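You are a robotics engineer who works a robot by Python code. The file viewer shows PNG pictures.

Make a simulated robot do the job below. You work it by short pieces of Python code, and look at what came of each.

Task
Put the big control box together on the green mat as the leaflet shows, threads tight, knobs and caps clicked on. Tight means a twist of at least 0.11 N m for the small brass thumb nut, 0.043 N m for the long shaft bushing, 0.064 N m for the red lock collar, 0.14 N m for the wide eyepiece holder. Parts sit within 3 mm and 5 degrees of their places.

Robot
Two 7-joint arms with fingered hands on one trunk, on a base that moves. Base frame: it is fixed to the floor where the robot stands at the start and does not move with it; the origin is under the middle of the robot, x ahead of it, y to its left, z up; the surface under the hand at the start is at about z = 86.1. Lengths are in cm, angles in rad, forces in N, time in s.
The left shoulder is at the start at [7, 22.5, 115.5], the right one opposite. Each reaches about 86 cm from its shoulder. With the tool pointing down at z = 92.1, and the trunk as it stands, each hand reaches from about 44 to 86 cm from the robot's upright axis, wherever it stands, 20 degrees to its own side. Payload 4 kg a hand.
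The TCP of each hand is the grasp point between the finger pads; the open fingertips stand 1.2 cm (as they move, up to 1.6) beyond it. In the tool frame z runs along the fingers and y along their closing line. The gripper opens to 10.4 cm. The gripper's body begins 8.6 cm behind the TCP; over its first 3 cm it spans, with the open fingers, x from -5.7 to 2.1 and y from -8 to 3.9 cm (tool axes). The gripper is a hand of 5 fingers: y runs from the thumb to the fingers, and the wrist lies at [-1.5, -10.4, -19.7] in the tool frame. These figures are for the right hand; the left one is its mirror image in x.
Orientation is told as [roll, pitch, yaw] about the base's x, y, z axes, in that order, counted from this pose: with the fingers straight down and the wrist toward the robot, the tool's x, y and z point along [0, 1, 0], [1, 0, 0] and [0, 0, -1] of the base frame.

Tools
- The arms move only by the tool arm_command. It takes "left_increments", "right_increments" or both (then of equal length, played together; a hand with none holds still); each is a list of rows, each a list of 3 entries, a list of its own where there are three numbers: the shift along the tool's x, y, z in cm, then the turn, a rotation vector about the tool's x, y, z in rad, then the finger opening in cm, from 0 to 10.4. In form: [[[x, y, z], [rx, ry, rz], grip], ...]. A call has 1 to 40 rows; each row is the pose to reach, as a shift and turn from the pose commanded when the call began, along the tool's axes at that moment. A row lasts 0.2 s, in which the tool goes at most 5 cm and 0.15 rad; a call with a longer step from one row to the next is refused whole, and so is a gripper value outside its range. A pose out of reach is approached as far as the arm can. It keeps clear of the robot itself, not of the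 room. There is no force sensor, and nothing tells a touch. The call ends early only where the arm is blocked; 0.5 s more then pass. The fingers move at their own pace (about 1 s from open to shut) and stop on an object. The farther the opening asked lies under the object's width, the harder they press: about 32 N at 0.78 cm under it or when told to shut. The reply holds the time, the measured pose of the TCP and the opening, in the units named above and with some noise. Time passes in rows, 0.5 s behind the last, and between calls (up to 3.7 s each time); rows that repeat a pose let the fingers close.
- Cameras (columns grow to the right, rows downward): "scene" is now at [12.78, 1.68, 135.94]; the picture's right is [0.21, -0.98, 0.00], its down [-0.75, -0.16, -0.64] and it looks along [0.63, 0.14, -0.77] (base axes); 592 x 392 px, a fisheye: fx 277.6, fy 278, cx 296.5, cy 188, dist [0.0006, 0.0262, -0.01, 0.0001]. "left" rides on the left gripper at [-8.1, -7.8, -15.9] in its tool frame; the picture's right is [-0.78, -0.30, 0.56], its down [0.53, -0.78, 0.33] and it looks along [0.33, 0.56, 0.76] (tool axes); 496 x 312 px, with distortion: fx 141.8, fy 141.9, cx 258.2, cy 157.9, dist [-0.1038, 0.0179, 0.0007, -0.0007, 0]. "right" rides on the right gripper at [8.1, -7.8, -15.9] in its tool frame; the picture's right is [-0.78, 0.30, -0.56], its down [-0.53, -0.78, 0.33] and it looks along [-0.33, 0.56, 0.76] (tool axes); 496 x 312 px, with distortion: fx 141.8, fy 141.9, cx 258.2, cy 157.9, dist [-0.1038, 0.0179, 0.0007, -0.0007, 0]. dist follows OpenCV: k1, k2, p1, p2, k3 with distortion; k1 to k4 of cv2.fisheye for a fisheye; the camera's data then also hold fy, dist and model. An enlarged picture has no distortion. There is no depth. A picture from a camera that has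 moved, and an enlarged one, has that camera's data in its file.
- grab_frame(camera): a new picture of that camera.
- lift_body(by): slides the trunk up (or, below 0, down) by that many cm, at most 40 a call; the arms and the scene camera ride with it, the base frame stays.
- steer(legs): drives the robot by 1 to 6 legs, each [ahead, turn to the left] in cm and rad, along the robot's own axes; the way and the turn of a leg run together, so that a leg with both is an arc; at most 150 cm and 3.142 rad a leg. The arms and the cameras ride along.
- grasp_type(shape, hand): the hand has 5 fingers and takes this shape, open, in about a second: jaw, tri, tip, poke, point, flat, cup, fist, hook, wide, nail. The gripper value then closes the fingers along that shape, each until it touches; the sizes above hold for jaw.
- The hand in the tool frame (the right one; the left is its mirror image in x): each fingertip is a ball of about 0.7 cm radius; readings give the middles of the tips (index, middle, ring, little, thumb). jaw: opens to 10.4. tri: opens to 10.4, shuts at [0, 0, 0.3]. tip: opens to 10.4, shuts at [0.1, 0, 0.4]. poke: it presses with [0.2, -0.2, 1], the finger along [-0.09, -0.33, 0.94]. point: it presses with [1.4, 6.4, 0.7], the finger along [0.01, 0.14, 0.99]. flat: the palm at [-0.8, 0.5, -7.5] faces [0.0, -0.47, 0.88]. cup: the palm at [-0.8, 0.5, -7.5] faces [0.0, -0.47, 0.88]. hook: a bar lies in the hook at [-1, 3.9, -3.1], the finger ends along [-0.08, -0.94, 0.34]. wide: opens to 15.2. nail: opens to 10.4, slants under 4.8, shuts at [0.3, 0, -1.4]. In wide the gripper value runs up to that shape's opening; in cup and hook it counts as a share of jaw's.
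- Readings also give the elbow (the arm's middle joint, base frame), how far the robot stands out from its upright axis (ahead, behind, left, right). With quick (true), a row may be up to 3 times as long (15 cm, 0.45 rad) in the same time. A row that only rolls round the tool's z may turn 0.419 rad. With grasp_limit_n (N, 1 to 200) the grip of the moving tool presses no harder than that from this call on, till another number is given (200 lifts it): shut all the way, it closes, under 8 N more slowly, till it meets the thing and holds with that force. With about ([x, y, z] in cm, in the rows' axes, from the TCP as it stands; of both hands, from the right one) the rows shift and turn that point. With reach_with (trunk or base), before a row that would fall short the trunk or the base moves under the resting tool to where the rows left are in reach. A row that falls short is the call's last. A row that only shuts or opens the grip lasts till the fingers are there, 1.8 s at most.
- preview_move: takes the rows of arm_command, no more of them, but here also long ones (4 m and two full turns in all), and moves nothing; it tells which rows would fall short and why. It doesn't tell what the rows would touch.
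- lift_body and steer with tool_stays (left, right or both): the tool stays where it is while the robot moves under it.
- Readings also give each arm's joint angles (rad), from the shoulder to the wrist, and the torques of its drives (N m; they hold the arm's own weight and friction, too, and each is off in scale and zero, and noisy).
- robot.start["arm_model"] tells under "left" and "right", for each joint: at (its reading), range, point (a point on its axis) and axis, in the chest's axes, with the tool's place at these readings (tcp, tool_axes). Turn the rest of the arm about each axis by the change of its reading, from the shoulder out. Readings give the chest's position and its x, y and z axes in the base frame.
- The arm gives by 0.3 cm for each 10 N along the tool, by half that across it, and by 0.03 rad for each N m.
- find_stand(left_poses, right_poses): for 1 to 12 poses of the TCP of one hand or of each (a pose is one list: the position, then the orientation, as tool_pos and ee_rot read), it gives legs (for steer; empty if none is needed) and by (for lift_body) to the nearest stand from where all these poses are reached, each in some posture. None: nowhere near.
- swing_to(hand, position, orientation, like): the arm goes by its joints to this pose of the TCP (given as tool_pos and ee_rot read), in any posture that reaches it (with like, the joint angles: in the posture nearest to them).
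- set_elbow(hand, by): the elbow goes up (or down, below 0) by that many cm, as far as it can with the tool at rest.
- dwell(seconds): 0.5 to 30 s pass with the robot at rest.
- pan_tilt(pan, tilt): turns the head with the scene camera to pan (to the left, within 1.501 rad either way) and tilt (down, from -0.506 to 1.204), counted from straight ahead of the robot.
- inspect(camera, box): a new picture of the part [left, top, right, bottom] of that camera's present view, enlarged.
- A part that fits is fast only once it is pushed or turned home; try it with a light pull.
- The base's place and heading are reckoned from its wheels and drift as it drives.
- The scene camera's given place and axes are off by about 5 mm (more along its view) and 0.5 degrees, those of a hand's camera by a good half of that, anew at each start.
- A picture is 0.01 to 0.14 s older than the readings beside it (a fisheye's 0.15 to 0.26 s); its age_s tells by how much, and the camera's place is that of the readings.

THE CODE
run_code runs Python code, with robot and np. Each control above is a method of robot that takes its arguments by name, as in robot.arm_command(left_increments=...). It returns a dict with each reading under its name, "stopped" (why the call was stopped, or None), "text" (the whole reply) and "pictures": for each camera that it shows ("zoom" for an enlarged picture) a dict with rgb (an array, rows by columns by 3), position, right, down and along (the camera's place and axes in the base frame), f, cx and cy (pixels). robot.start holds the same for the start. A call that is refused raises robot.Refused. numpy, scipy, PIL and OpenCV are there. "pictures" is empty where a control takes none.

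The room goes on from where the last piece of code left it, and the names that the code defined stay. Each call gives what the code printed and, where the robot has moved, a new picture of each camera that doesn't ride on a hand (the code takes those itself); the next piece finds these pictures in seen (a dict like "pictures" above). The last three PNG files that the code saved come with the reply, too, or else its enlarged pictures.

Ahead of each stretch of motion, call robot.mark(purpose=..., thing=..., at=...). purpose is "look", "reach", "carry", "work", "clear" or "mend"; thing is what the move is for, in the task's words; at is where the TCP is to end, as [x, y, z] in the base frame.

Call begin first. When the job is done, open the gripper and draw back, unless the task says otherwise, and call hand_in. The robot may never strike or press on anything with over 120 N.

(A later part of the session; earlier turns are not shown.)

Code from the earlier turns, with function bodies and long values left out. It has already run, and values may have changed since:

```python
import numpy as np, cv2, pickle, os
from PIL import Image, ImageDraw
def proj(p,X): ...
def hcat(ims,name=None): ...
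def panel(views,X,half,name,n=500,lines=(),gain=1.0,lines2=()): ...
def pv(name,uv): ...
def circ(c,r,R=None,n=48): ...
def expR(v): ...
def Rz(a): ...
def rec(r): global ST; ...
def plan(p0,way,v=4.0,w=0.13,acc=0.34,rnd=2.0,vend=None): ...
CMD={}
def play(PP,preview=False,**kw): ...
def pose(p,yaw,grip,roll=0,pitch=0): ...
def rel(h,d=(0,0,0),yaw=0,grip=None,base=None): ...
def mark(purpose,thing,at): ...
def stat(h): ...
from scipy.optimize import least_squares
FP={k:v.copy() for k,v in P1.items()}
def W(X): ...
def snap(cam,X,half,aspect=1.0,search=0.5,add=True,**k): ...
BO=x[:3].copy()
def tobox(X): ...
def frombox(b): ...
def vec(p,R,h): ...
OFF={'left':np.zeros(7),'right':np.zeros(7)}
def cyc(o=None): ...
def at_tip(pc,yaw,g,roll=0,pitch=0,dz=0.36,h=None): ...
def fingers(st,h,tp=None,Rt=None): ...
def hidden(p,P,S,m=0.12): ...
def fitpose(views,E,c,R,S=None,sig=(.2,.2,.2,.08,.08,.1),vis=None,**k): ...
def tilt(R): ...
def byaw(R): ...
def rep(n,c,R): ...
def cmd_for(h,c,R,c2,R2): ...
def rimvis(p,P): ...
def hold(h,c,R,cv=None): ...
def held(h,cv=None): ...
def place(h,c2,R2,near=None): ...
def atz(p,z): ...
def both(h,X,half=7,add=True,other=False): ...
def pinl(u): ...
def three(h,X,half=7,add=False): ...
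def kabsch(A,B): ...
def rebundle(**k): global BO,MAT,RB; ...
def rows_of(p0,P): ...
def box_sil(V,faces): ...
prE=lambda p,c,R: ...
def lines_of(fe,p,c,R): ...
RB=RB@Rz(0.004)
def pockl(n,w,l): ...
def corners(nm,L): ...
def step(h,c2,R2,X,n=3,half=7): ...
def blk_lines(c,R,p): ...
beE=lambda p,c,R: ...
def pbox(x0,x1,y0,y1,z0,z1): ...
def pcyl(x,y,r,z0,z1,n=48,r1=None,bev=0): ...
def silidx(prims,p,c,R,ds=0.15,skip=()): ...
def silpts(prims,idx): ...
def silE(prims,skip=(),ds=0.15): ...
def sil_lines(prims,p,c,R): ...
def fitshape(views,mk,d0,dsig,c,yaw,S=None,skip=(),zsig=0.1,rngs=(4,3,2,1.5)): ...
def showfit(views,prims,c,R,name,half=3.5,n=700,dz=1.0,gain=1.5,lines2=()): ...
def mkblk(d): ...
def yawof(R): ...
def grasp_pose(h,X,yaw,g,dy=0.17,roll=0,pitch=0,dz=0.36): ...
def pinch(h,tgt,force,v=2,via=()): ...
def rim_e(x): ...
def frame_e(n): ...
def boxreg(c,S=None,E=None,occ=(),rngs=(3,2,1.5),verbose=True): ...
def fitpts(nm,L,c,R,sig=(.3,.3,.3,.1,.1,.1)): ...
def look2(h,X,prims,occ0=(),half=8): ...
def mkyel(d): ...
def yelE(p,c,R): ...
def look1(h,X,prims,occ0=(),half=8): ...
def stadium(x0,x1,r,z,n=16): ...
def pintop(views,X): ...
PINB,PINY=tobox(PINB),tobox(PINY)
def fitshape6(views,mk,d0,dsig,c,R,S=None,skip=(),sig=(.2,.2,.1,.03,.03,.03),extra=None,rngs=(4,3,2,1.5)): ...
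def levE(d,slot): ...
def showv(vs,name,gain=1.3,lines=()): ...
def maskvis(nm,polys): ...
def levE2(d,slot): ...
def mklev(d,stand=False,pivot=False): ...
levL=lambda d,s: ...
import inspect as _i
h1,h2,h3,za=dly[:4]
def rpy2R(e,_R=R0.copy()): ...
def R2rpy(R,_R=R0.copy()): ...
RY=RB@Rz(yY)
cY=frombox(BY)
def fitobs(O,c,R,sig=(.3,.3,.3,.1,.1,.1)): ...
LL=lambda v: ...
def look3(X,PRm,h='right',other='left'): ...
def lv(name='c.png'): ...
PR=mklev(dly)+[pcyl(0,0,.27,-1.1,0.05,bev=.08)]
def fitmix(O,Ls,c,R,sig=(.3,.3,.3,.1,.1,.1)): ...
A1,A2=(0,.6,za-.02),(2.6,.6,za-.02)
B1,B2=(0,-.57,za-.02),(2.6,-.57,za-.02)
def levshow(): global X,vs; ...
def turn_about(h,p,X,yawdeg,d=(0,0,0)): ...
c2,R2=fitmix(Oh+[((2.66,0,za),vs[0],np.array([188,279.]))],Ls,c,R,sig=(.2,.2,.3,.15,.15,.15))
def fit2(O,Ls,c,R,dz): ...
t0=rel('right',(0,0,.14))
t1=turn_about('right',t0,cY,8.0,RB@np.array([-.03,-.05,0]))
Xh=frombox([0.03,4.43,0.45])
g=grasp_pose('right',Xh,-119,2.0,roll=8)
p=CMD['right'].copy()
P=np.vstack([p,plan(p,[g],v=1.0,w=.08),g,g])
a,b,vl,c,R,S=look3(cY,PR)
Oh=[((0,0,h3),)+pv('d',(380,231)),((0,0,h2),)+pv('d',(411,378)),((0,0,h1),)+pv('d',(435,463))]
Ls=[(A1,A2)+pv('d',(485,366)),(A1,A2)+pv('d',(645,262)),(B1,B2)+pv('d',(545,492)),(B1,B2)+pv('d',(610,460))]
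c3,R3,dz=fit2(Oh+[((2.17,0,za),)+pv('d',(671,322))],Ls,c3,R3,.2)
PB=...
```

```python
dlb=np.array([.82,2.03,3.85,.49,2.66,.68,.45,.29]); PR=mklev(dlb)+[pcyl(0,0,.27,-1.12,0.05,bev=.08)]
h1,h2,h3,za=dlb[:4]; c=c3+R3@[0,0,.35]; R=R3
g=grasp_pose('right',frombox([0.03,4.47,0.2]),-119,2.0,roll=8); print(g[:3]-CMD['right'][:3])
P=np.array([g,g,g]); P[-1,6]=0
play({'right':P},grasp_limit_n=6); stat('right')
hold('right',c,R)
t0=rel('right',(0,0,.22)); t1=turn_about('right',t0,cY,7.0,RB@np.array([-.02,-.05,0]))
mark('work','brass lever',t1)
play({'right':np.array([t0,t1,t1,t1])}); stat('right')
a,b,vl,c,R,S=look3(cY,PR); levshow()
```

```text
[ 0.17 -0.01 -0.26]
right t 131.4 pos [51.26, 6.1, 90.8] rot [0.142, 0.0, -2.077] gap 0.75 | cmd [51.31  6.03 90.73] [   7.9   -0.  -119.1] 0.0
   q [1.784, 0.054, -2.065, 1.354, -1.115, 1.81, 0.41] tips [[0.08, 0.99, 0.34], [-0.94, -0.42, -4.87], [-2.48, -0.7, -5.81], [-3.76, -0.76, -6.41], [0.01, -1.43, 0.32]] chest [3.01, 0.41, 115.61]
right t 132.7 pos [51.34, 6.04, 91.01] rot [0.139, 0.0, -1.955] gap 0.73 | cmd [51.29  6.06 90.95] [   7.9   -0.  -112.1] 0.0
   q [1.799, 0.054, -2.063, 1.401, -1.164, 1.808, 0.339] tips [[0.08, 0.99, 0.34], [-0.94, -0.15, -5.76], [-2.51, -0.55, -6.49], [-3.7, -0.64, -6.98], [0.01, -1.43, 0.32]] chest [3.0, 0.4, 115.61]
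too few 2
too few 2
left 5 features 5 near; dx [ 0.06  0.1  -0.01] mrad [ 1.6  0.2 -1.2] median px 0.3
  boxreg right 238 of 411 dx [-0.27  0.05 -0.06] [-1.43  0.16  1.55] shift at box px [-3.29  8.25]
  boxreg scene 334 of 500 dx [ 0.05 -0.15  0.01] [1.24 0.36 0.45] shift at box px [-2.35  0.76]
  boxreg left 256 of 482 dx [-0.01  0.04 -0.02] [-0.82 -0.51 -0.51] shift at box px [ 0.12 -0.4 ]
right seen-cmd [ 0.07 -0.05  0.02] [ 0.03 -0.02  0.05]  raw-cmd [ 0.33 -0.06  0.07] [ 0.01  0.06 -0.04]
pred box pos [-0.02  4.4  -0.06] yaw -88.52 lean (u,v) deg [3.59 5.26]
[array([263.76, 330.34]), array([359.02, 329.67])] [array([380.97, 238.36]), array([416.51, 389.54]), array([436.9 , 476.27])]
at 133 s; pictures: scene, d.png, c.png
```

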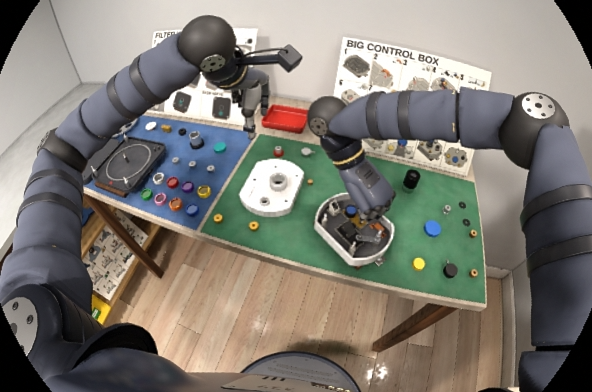

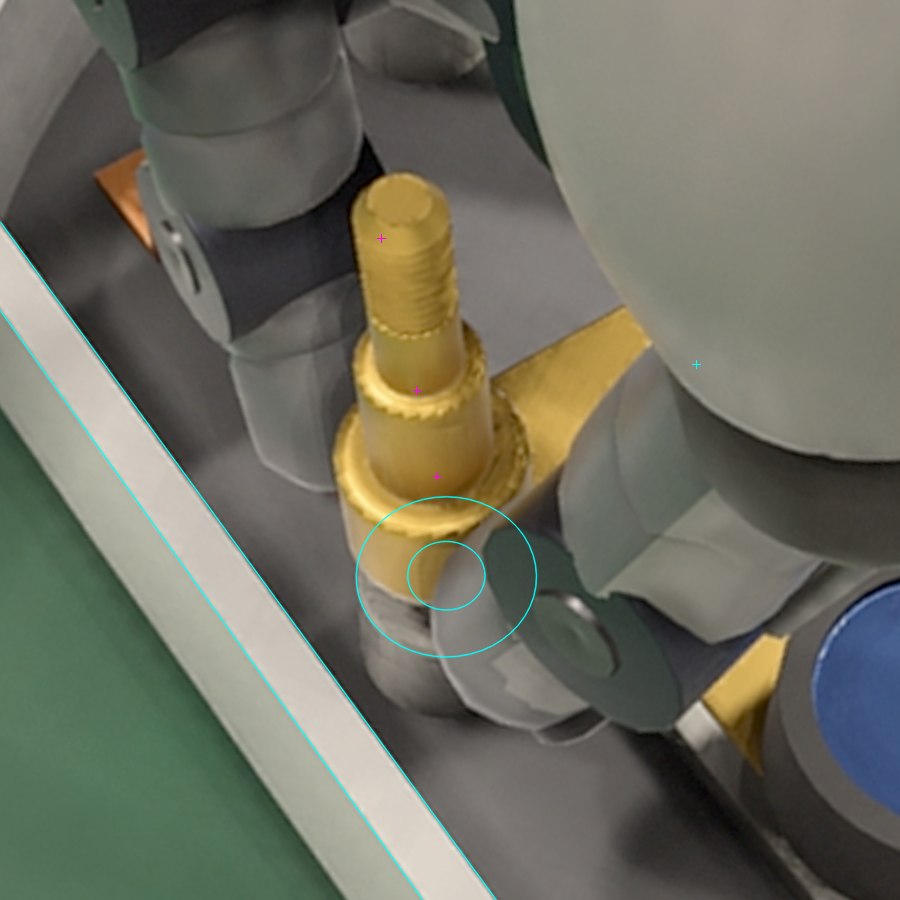

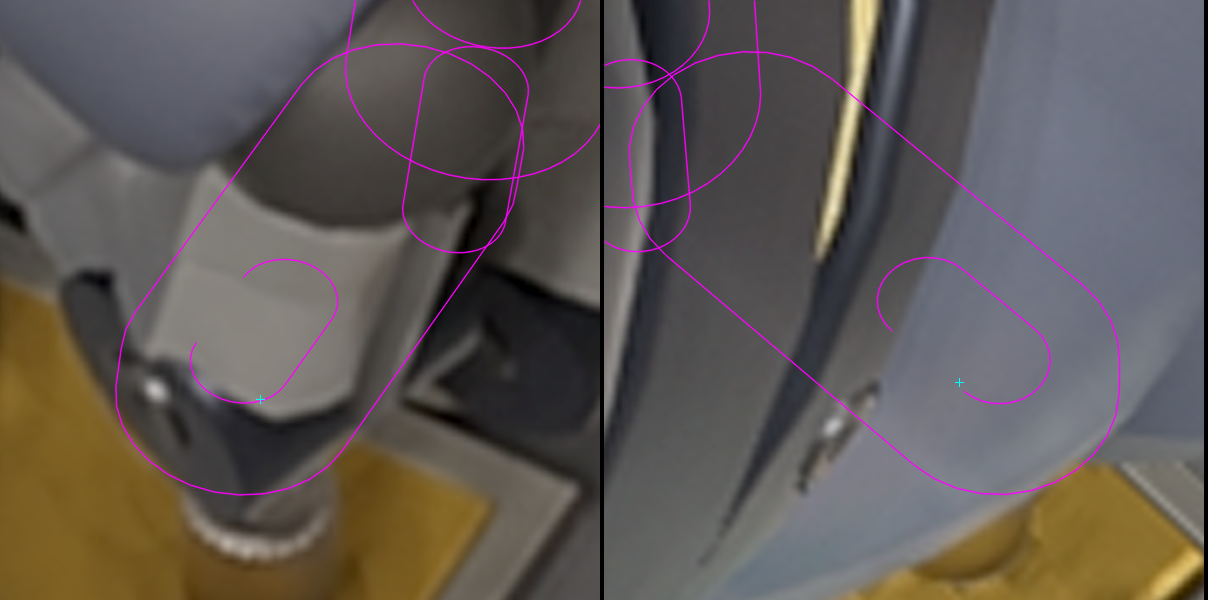

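```python
def fit3(O,Ls,c,R,sig=(.2,.2,.3,.1,.1,.15),sh=.03):
    sig=np.array(sig)
    def f(x):
        Rr=expR(x[3:6])@R; cc=c+x[:3]; F=lambda m:cc+Rr@np.array(m,float); r=[]
        for m,v,q in O: r+=list((proj(v,F(m))-q)/v['f']*np.linalg.norm(c-v['position'])/0.02)
        for m1,m2,v,q in Ls:
            p1,p2=proj(v,F(m1)),proj(v,F(m2)); d=(p2-p1)/np.linalg.norm(p2-p1); e=q-p1
            r.append((d[0]*e[1]-d[1]*e[0])/v['f']*np.linalg.norm(c-v['position'])/0.02)
        p=cc+Rr[:,2]*(cY[2]-.25-cc[2])/Rr[2,2]; r+=list((p-cY)[:2]/sh)
        return np.r_[r,x/sig]
    s=least_squares(f,np.zeros(6),x_scale=sig); print('  res',s.fun[:-6].round(1),'sd',np.sqrt(np.diag(np.linalg.inv(s.jac.T@s.jac))).round(3))
    return c+s.x[:3],expR(s.x[3:6])@R
Oh=[((0,0,h3),)+pv('d',(399,200)),((0,0,h2),)+pv('d',(420,367)),((0,0,h1),)+pv('d',(432,461))]
Ls=[(A1,A2)+pv('d',(495,376)),(A1,A2)+pv('d',(622,307))]
c,R=fit3(Oh,Ls,c,R); rep('fit',c,R); print('slot bottom',tobox(c+R@[2.42,0,.19]))
panel([a],c+R@[1,0,1.0],2.8,'b.png',800,gain=1.4,lines=sil_lines(PR,a,c,R)+[stadium(2.17,2.67,.25,za)@R.T+c],lines2=[circ(frombox(PINY),.19)]);
```

```text
res [ 0.1  0.1 -0.1 -0.3 -0.2  0.3  0.1  0.  -0.2  0.3] sd [0.03 0.02 0.07 0.01 0.01 0.02]
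fit box pos [ 0.08  4.42 -0.06] yaw -92.8 lean (u,v) deg [4.49 1.16]
slot bottom [-0.02  2.01  0.19]
at 133 s; pictures: b.png
```

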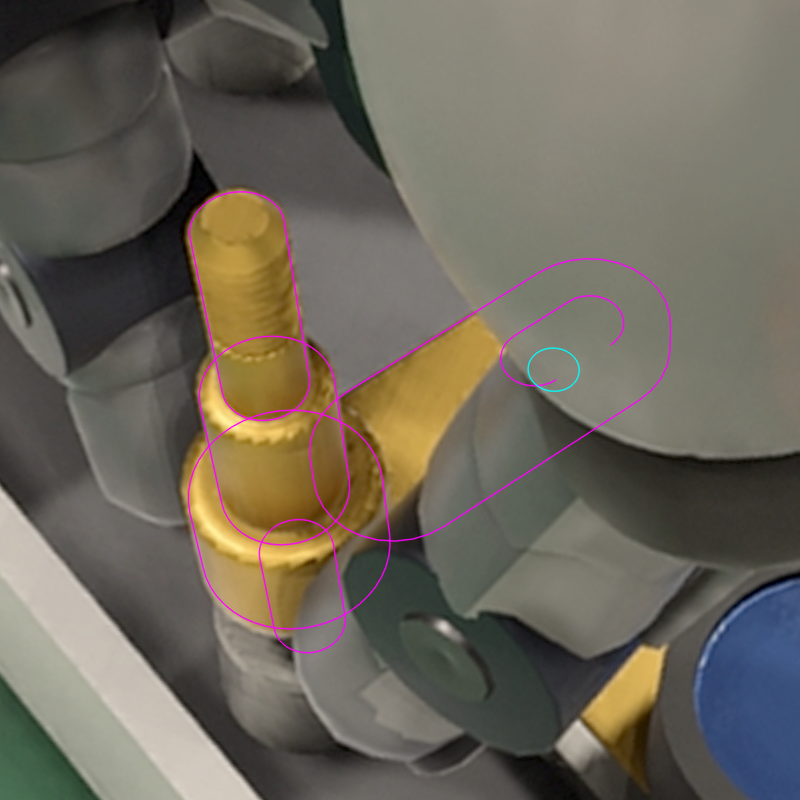

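```python
hold('right',c,R,a)
Rtg=Rz(np.radians(.7))@RY
t1=place('right',frombox([0.01,4.41,-0.06]),Rtg,near=-116); print(t1[:3]-CMD['right'][:3],np.degrees(t1[3:6]))
t2=rel('right',(0,0,-.4),base=t1)
play({'right':np.array([t1,t1*.6+t2*.4,t2,t2])}); stat('right')
a,b,vl,c,R,S=look3(cY,PR); levshow()
```

```text
[0.03 0.14 0.  ] [   8.84   -4.57 -107.64]
right t 133.8 pos [51.21, 6.13, 90.51] rot [0.157, -0.081, -1.883] gap 0.73 | cmd [51.32  6.19 90.56] [   8.8   -4.6 -107.6] 0.0
   q [1.784, -0.007, -2.091, 1.356, -1.19, 1.864, 0.274] tips [[0.08, 0.99, 0.34], [-0.94, -0.15, -5.76], [-2.59, -0.48, -6.54], [-3.7, -0.64, -6.98], [0.01, -1.43, 0.32]] chest [2.93, 0.41, 115.74]
too few 2
too few 2
left 5 features 5 near; dx [ 0.06  0.11 -0.  ] mrad [ 1.3  0.2 -1.2] median px 0.3
  boxreg right 231 of 425 dx [-0.25  0.04 -0.01] [-0.25 -1.01  0.52] shift at box px [-5.8   6.52]
  boxreg scene 323 of 493 dx [ 0.06 -0.23  0.04] [1.73 0.67 0.63] shift at box px [-3.85  0.75]
  boxreg left 163 of 482 dx [-0.01  0.03 -0.02] [-0.57 -0.35 -0.5 ] shift at box px [ 0.14 -0.44]
right seen-cmd [ 0.09 -0.06 -0.02] [ 0.29  0.07 -0.09]  raw-cmd [ 0.33 -0.09  0.  ] [ 0.23  0.07 -0.12]
pred box pos [ 0.01  4.44 -0.5 ] yaw -88.51 lean (u,v) deg [ 0.12 -0.24]
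[array([259.76, 337.32]), array([360.13, 337.37])] [array([451.38, 214.11]), array([450.41, 381.59]), array([449.85, 478.22])]
at 134 s; pictures: scene, d.png, c.png
```

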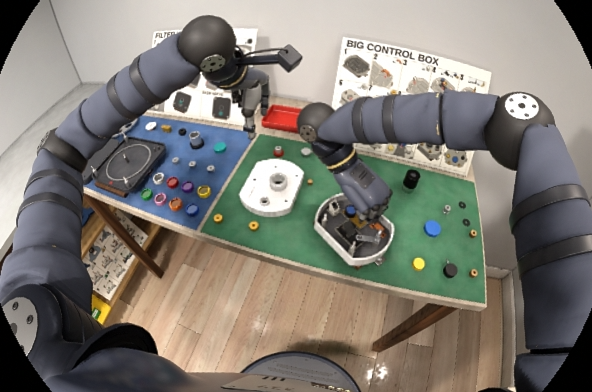

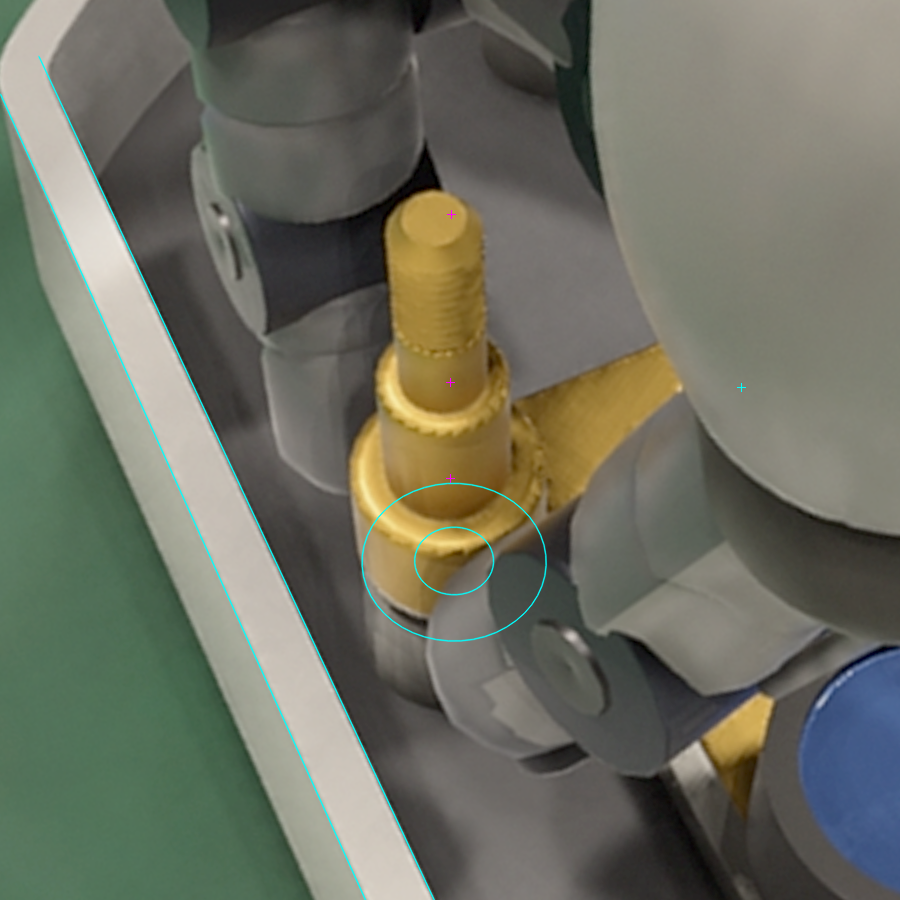

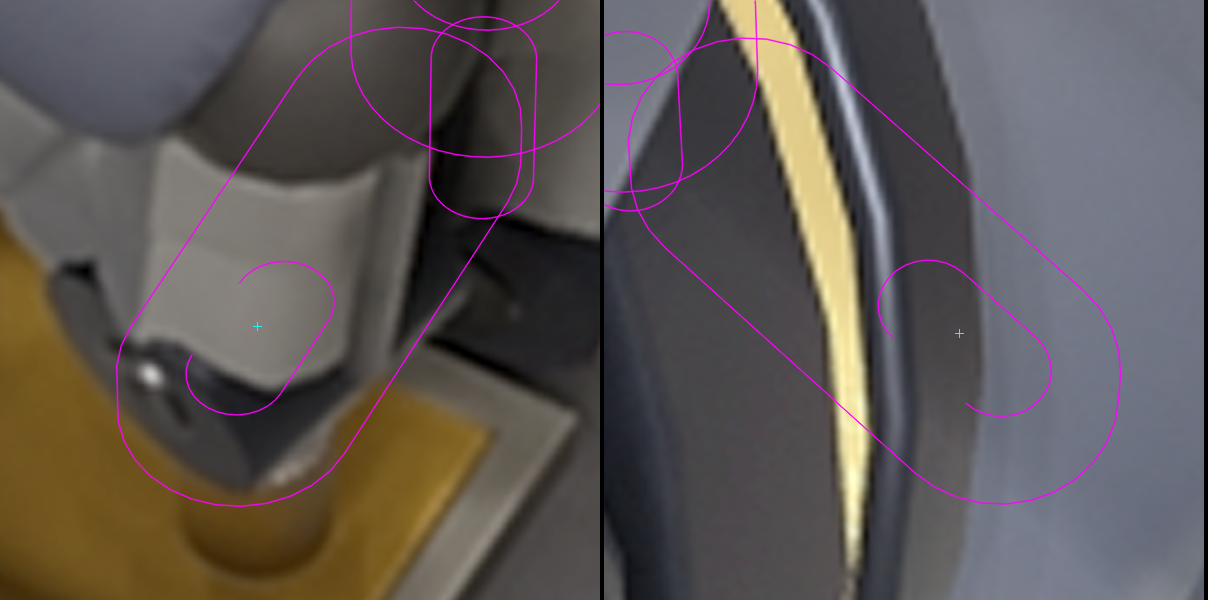

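```python
Oh=[((0,0,h3),)+pv('d',(435,219)),((0,0,h2),)+pv('d',(443,384)),((0,0,h1),)+pv('d',(449,481))]
Ls=[(A1,A2)+pv('d',(514,402)),(A1,A2)+pv('d',(658,346))]
c,R=fit3(Oh,Ls,c,R); rep('fit',c,R); print('slot bottom',tobox(c+R@[2.42,0,.19]))
hcat([panel([v],c+R@[1.4,0,.5],2.6,None,800,gain=1.5,lines=sil_lines(PR,v,c,R)+[stadium(2.17,2.67,.25,za)@R.T+c],lines2=[circ(frombox(PINY),.19),circ(frombox(np.array(PINY)+[0,0,-.75]),.38),circ(frombox(np.array(PINY)+[0,0,-1.65]),.38)]) for v in (a,b)],'b.png');
```

```text
res [-0.   0.1  0.2  0.1 -0.3 -0.6 -0.7  0.3  0.1  0. ] sd [0.03 0.02 0.07 0.01 0.01 0.02]
fit box pos [ 0.01  4.43 -0.52] yaw -88.4 lean (u,v) deg [0.39 1.54]
slot bottom [ 0.08  2.01 -0.26]
at 134 s; pictures: b.png
```

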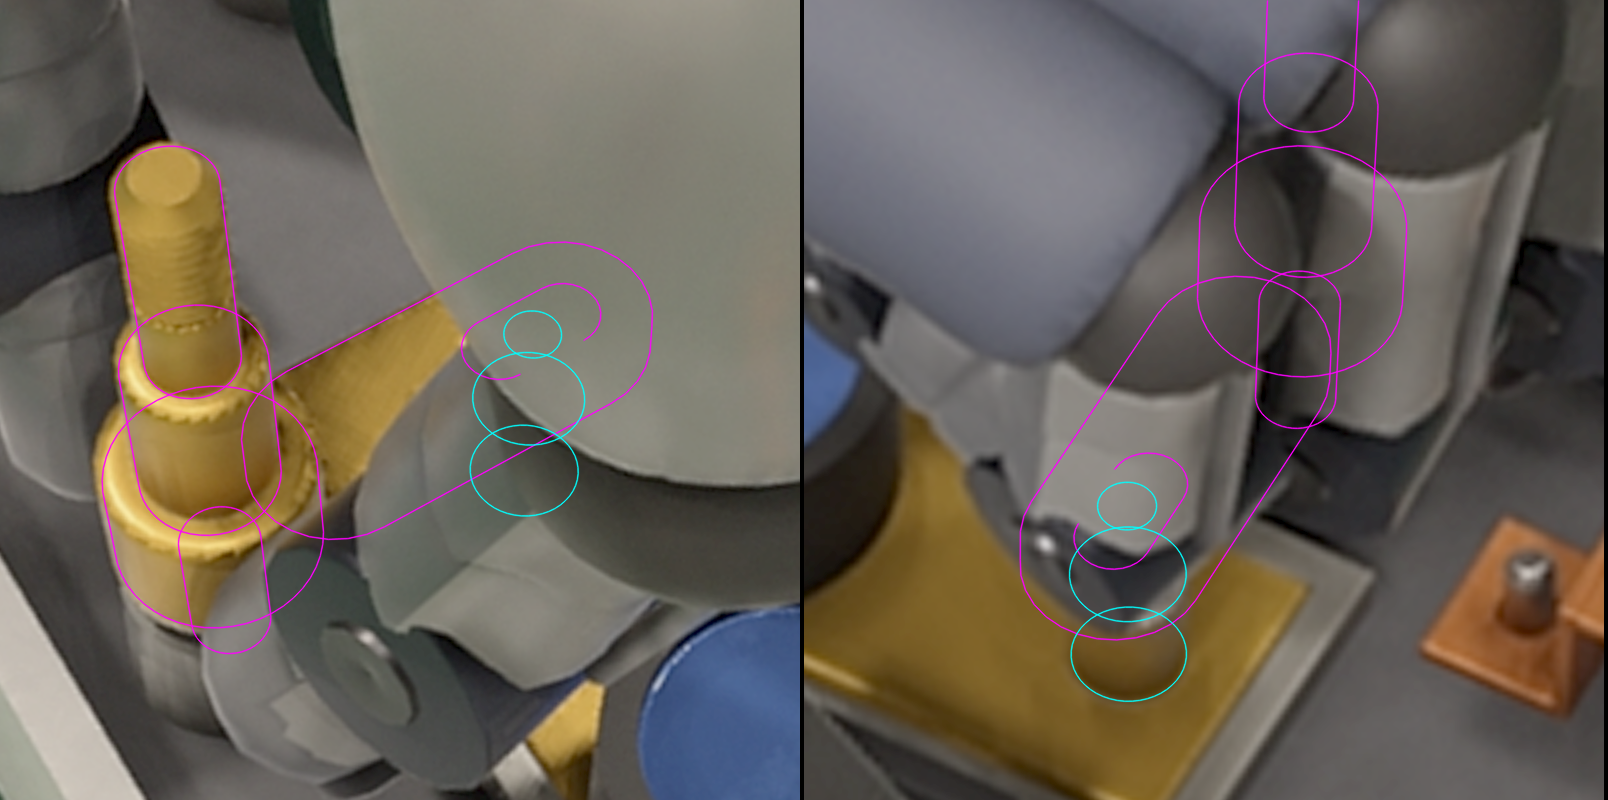

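```python
hold('right',c,R,a)
t2=rel('right',np.array([0,0,-.36])+RB@[0,-.03,0])
play({'right':np.array([(CMD['right']+t2)/2,t2,t2,t2])}); stat('right')
a,b,vl,c,R,S=look3(cY,PR); levshow()
```

```text
right t 134.7 pos [51.23, 6.23, 90.25] rot [0.157, -0.079, -1.883] gap 0.73 | cmd [51.3  6.2 90.2] [   8.8   -4.6 -107.6] 0.0
   q [1.775, -0.01, -2.094, 1.353, -1.196, 1.859, 0.276] tips [[0.08, 0.99, 0.34], [-0.94, -0.15, -5.76], [-2.59, -0.48, -6.54], [-3.7, -0.64, -6.98], [0.01, -1.43, 0.32]] chest [2.92, 0.37, 115.74]
too few 2
too few 2
left 5 features 5 near; dx [0.06 0.11 0.  ] mrad [ 1.3  0.2 -1.2] median px 0.32
  boxreg right 220 of 420 dx [-0.12 -0.06  0.04] [ 1.49 -2.31  1.45] shift at box px [0.87 3.52]
  boxreg scene 316 of 498 dx [ 0.04 -0.14  0.04] [ 1.23  0.6  -0.1 ] shift at box px [-2.39  0.39]
  boxreg left 163 of 486 dx [-0.    0.02 -0.02] [-0.3  -0.34 -0.49] shift at box px [ 0.16 -0.48]
right seen-cmd [ 0.09 -0.06 -0.05] [ 0.37  0.08 -0.12]  raw-cmd [ 0.16 -0.01 -0.05] [ 0.27 -0.05 -0.2 ]
pred box pos [ 0.02  4.4  -0.91] yaw -88.42 lean (u,v) deg [0.41 1.47]
[array([260.7 , 335.48]), array([359.62, 335.65])] [array([433.35, 218.17]), array([441.7 , 383.54]), array([446.52, 478.9 ])]
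at 135 s; pictures: scene, d.png, c.png
```

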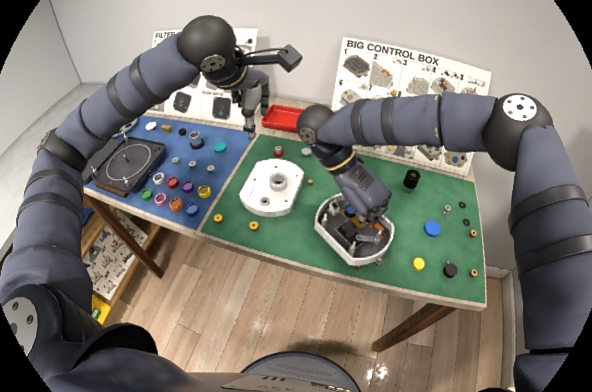

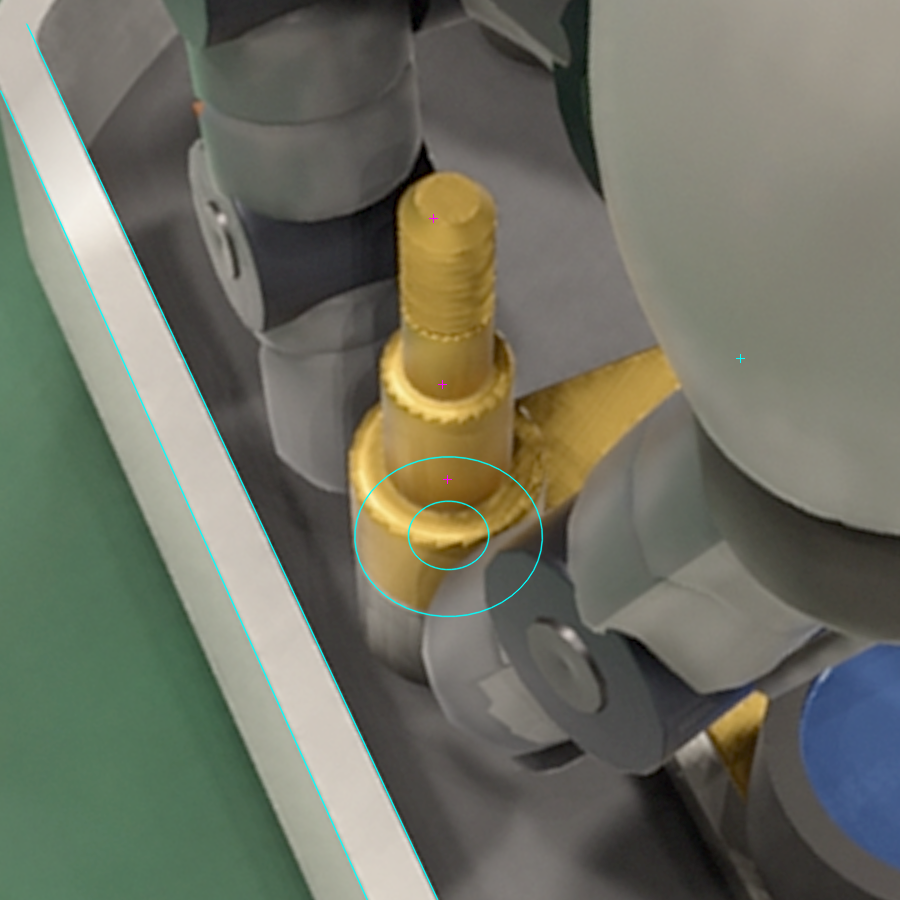

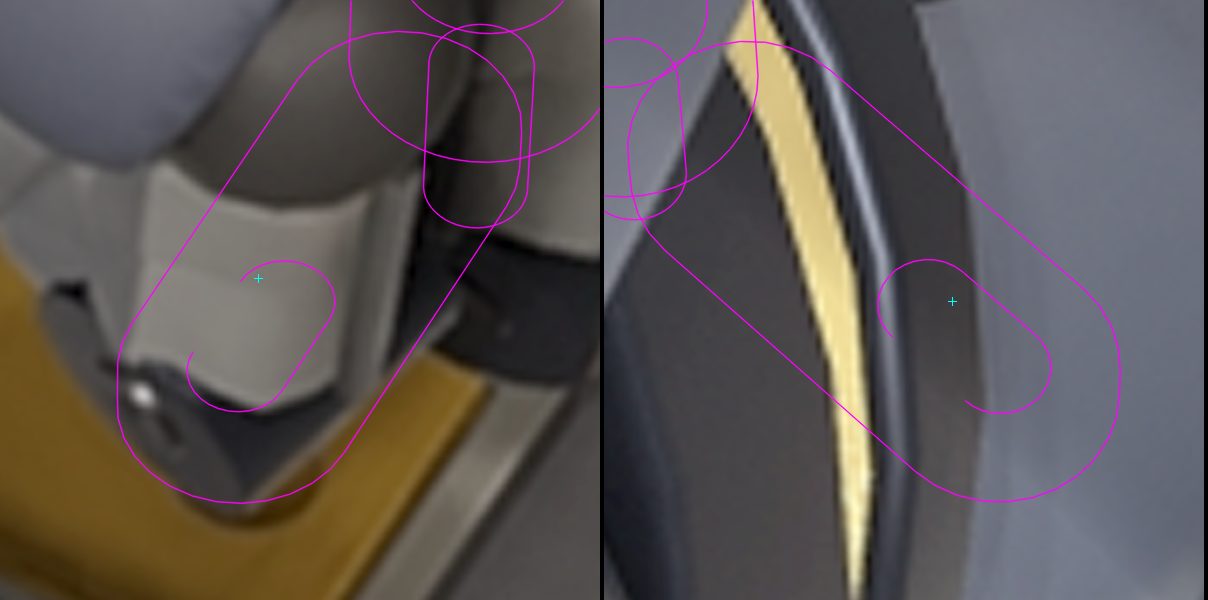

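```python
p=CMD['right'].copy(); p[6]=2.0
park=pose([56,-11,104],-107,2.0)
mark('clear','brass lever',park)
P=np.vstack([p,plan(p,[atz(p,93),atz(p,96),park],rnd=1.5),park])
play({'right':P}); stat('right'); stat('left')
vs=boxreg(snap('scene',BO,10,1.2,add=False)); vl=boxreg(snap('left',BO+[0,6,-2],15,1.3,add=False),rngs=(6,4,3,2,1.5)); vr=boxreg(snap('right',BO,12,1.2,add=False),rngs=(8,5,3,2,1.5))
panel([vs,vl,vr],BO+[0,0,0],8,'c.png',640,gain=1.3);
panel([vs,vl,vr],cY+[-1,0,1.2],3,'b.png',640,gain=1.3,lines=[circ(cY+[0,0,z],r) for z,r in ((0,.7),(.82,.68),(2.03,.45),(3.85,.2))]);
```

```text
right t 138.0 pos [55.96, -11.0, 104.22] rot [-0.001, -0.001, -1.87] gap 1.99 | cmd [ 56. -11. 104.] [   0.    0. -107.] 2.0
   q [2.18, 0.51, -2.192, 1.632, -1.127, 1.929, -0.134] tips [[0.0, 1.82, 0.37], [-0.82, -0.39, -4.76], [-2.54, -0.66, -5.58], [-3.61, -0.81, -6.15], [-0.04, -1.77, 0.35]] chest [3.13, 0.39, 115.57]
left t 138.0 pos [50.12, 31.04, 105.9] rot [0.0, 0.004, 0.26] gap 5.87 | cmd [ 50.  31. 106.] [ 0.  0. 15.] 6.0
   q [1.466, 0.803, -1.105, 2.014, 1.077, -1.674, 1.061] tips [[-0.12, 3.7, 0.35], [0.92, -0.44, -4.66], [2.5, -0.78, -5.49], [3.59, -0.76, -6.23], [0.03, -3.86, 0.33]] chest [3.13, 0.39, 115.57]
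scene 4 features 4 near; dx [ 0.02 -0.03 -0.05] mrad [ 0.3 -0.3 -1.8] median px 0.12
  boxreg scene 416 of 572 dx [-0.05 -0.09  0.04] [ 0.88 -0.41  1.54] shift at box px [ 0.25 -0.02]
left 9 features 9 near; dx [ 0.08  0.04 -0.01] mrad [ 3.2  0.8 -1. ] median px 0.31
  boxreg left 362 of 572 dx [-0.03  0.11  0.  ] [-2.8  -0.93 -0.66] shift at box px [ 0.02 -0.01]
too few 2
  boxreg right 264 of 572 dx [-0.2   0.22 -0.06] [-3.69 -1.04 -0.66] shift at box px [0.01 2.01]
at 138 s; pictures: scene, c.png, b.png
```

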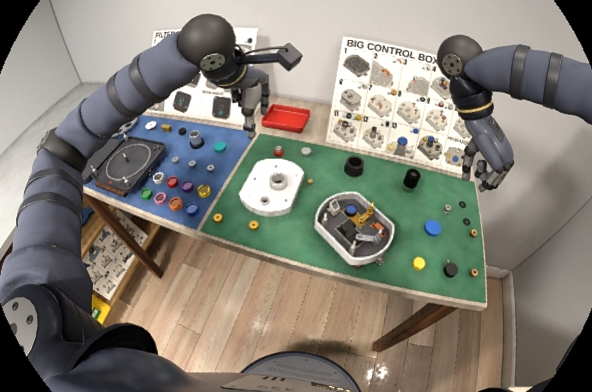

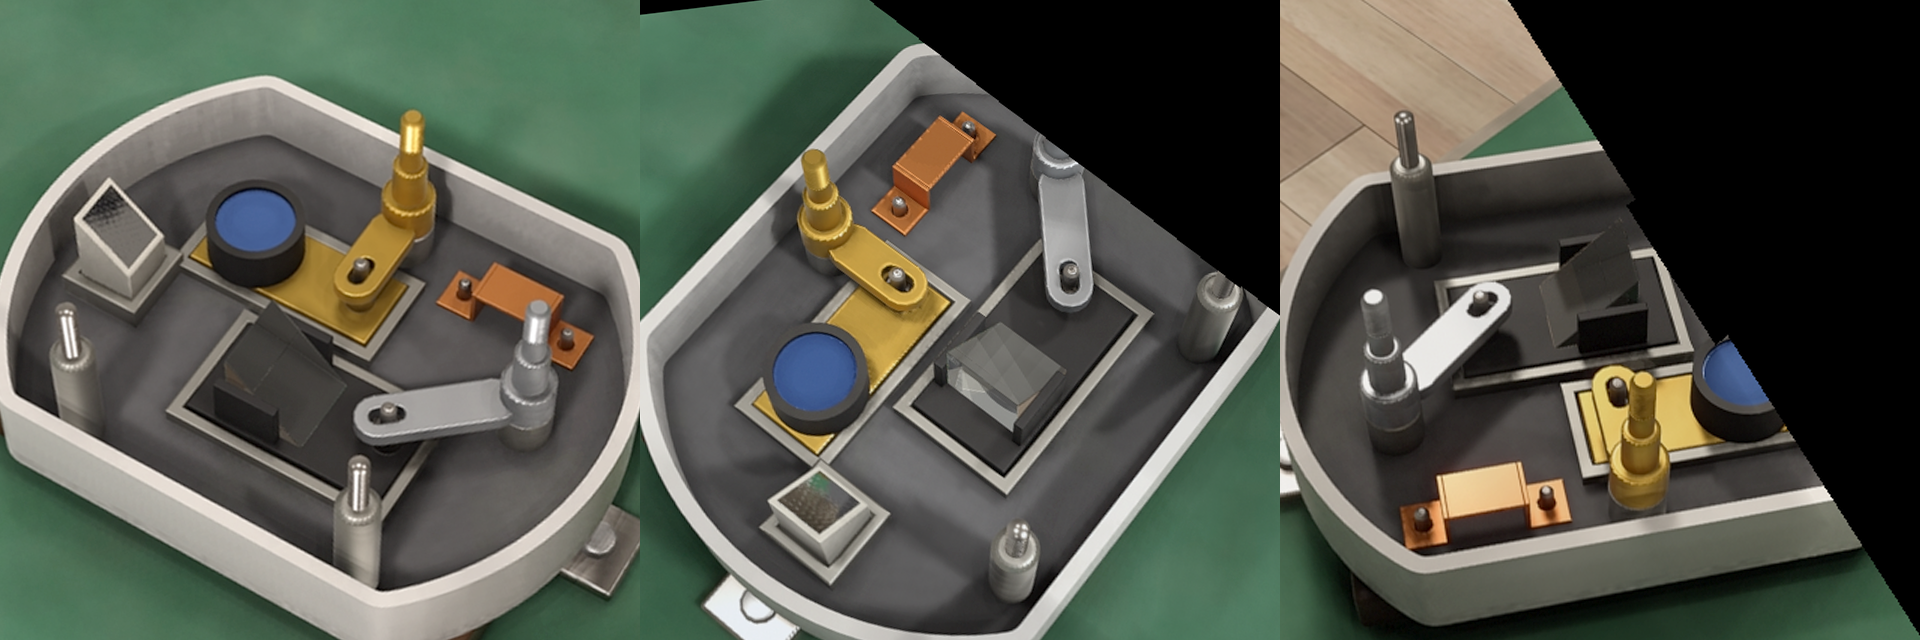

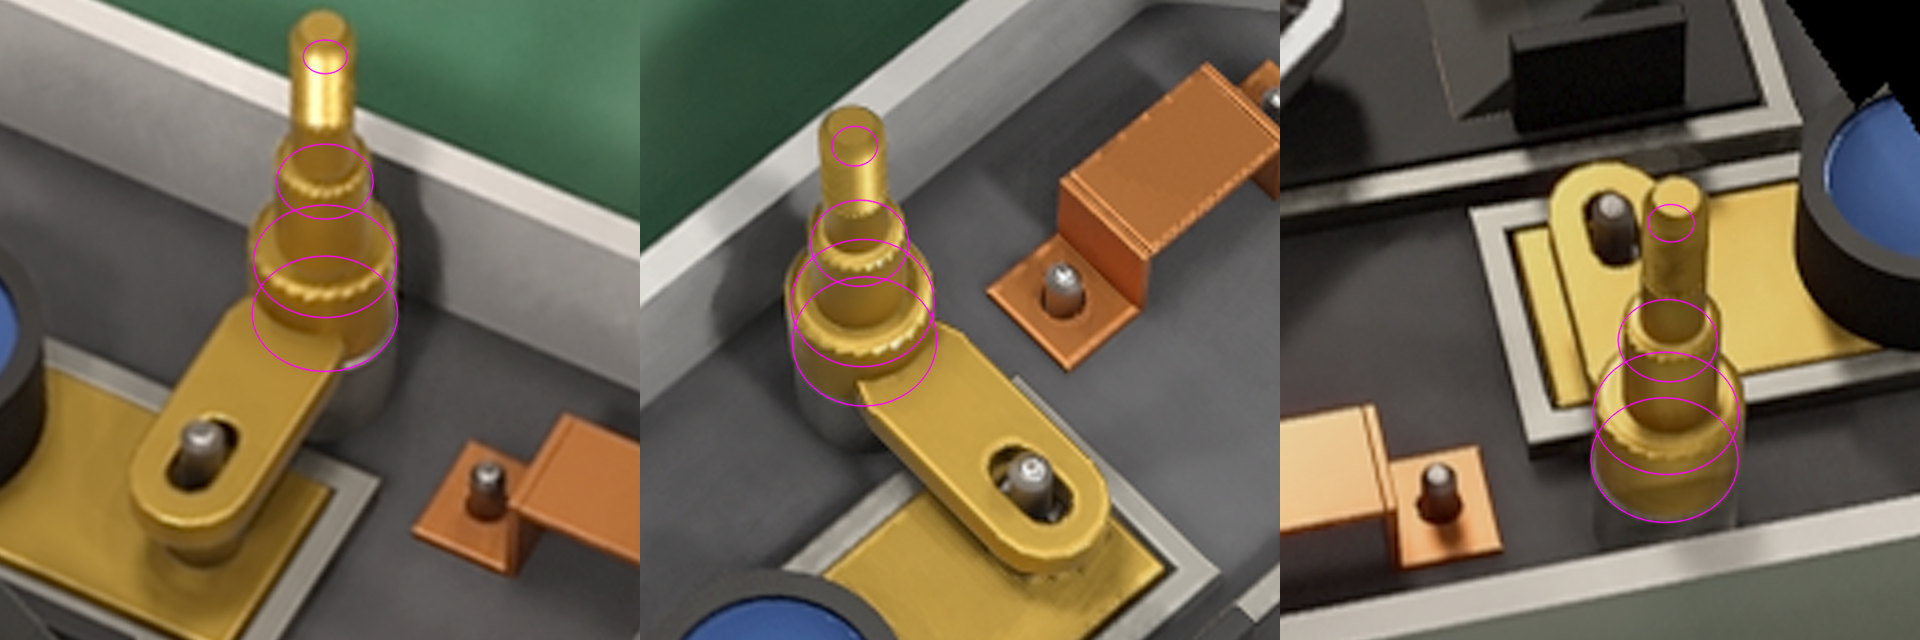

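```python
print('clock',ST['time_s'])
TOPS={'Y':(0.01,4.41,3.37),'G':(5.41,1.0,3.37),'L':(-4.0,-4.81,3.35),'R':(4.0,-4.81,3.35)}
rows=[]
for k,p in TOPS.items():
    X=frombox(p); rows.append(panel([vs,vl,vr],X-[0,0,.3],1.0,None,400,gain=1.3,lines=[circ(X,.2 if k in 'YG' else .15)]))
Image.fromarray(np.vstack(rows)).save('b.png')
panel([vs,vl,vr],cY+[0,0,.3],1.4,'c.png',600,gain=1.6,lines=[circ(cY+[0,0,z],r) for z,r in ((0,.7),(1.12,.68))]);
```

```text
clock 138.0
at 138 s; pictures: b.png, c.png
```

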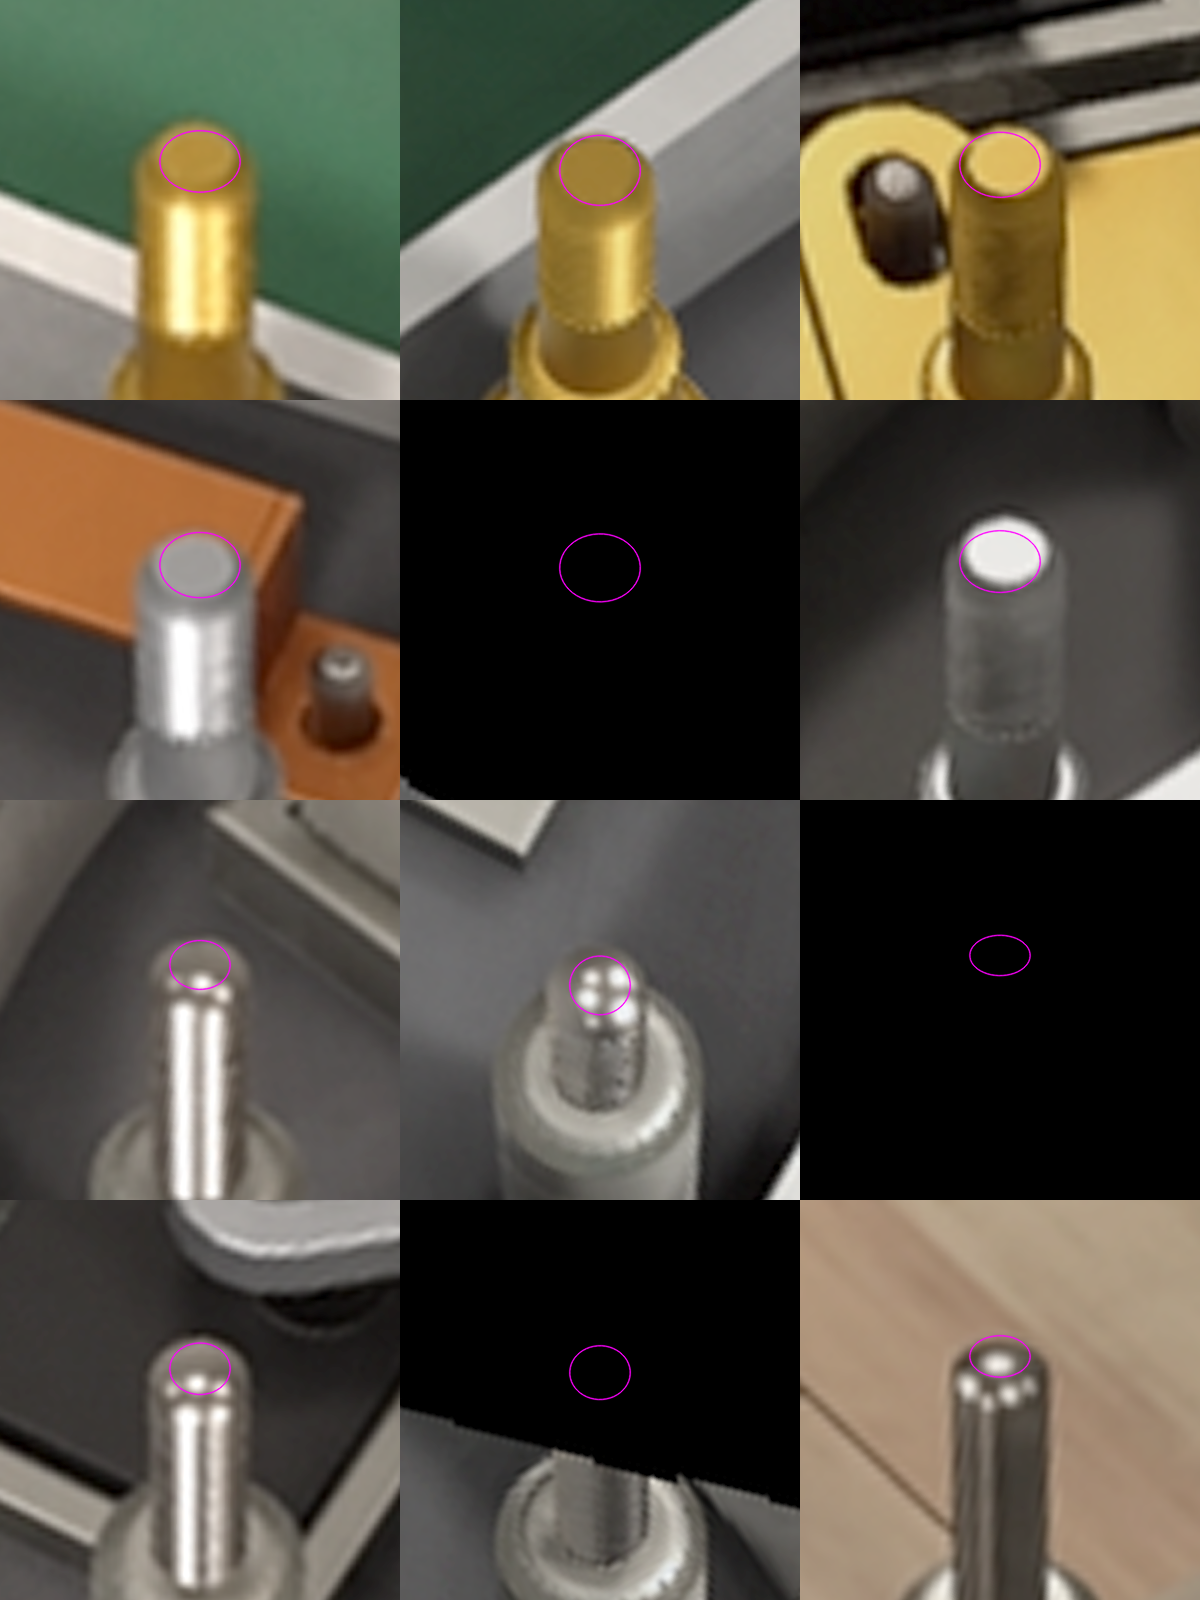

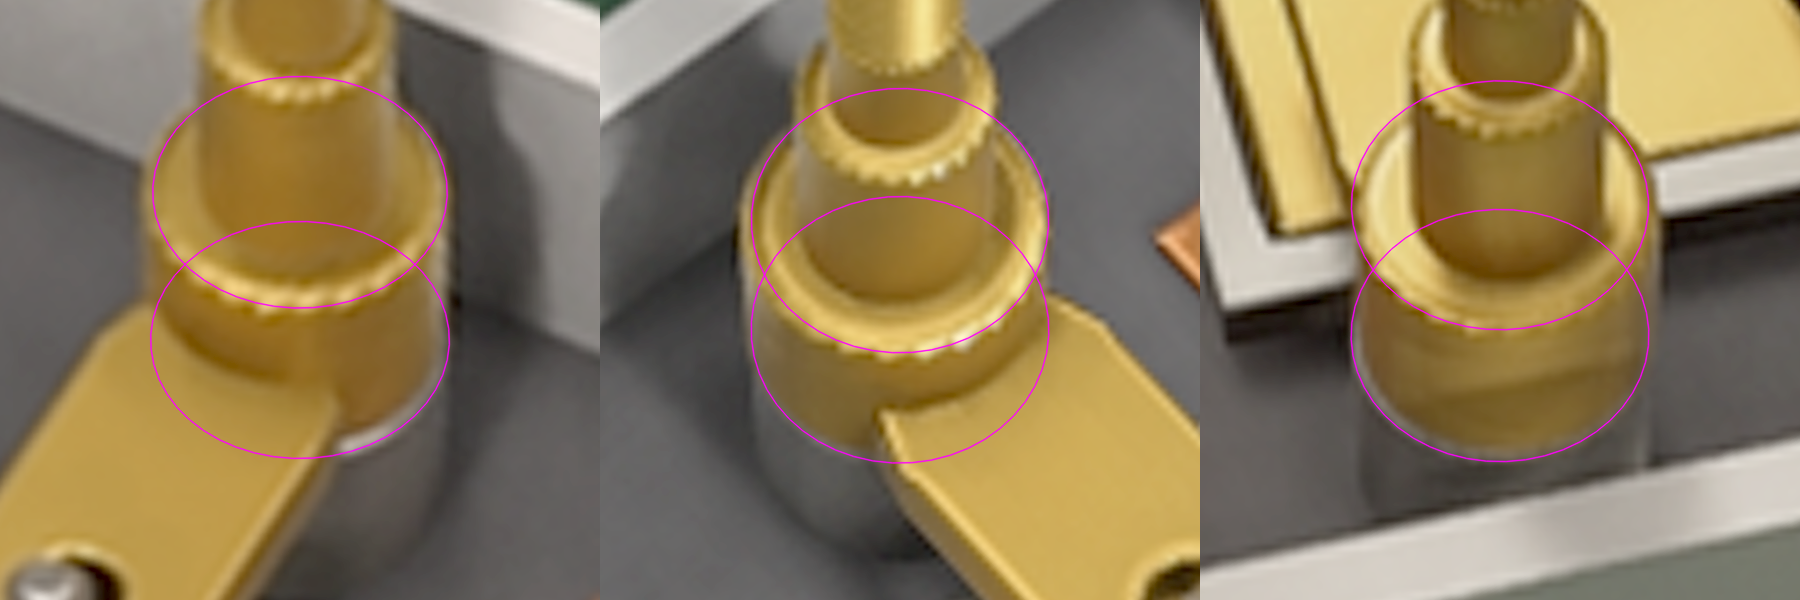

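```python
LH=np.array([[5.41,1.0,2],[0.01,4.41,2],[-4,-4.81,2],[4,-4.81,2]]); LK=['lidG','lidY','lidL','lidR']
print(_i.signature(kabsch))
Pw=np.array([FP[k] for k in LK]); print(Pw)
def kab2(A,B):
    a0,b0=A.mean(0),B.mean(0); M=(A-a0)[:,:2].T@(B-b0)[:,:2]; th=np.arctan2(M[0,1]-M[1,0],M[0,0]+M[1,1]); Rr=Rz(th); return b0-Rr@a0,Rr
cL,RL=kab2(LH,Pw); print(cL,np.degrees(np.arctan2(RL[1,0],RL[0,0])),'holes in lid frame',((Pw-cL)@RL).round(3))
Xb=W(np.array([51.18,28.07,89.9])); Xp=W(np.array([45.25,28.27,88.65])); print('boss',(Xb-cL)@RL,'port',(Xp-cL)@RL)
vl=snap('left',cL+[0,0,2],13,1.2,add=False); vs=snap('scene',cL+[0,0,2],12,1.2,add=False)
def outl(z,r=8.22,f=6.22,n=40):
    a0=np.arcsin(f/r); t=np.linspace(-a0,a0,n); P=np.c_[r*np.cos(t),r*np.sin(t),0*t+z]; Q=P*[-1,-1,1]; return np.vstack([P,Q,P[:1]])
ln=[outl(2)@RL.T+cL,outl(0)@RL.T+cL]+[circ(p@RL.T+cL,.32) for p in LH]+[circ(Xb,2.05),circ(Xb,1.49),circ(Xp,1.08)]
panel([vl,vs],cL+[0,0,2],9,'b.png',900,lines=ln);
```

```text
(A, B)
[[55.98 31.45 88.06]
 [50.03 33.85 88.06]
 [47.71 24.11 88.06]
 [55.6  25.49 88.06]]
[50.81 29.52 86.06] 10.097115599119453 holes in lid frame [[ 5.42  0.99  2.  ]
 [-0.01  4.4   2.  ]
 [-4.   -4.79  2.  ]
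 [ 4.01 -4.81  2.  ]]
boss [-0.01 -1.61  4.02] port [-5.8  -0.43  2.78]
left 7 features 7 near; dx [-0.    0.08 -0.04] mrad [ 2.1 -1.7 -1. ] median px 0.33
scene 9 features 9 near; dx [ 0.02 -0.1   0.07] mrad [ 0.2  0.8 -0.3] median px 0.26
at 138 s; pictures: b.png
```

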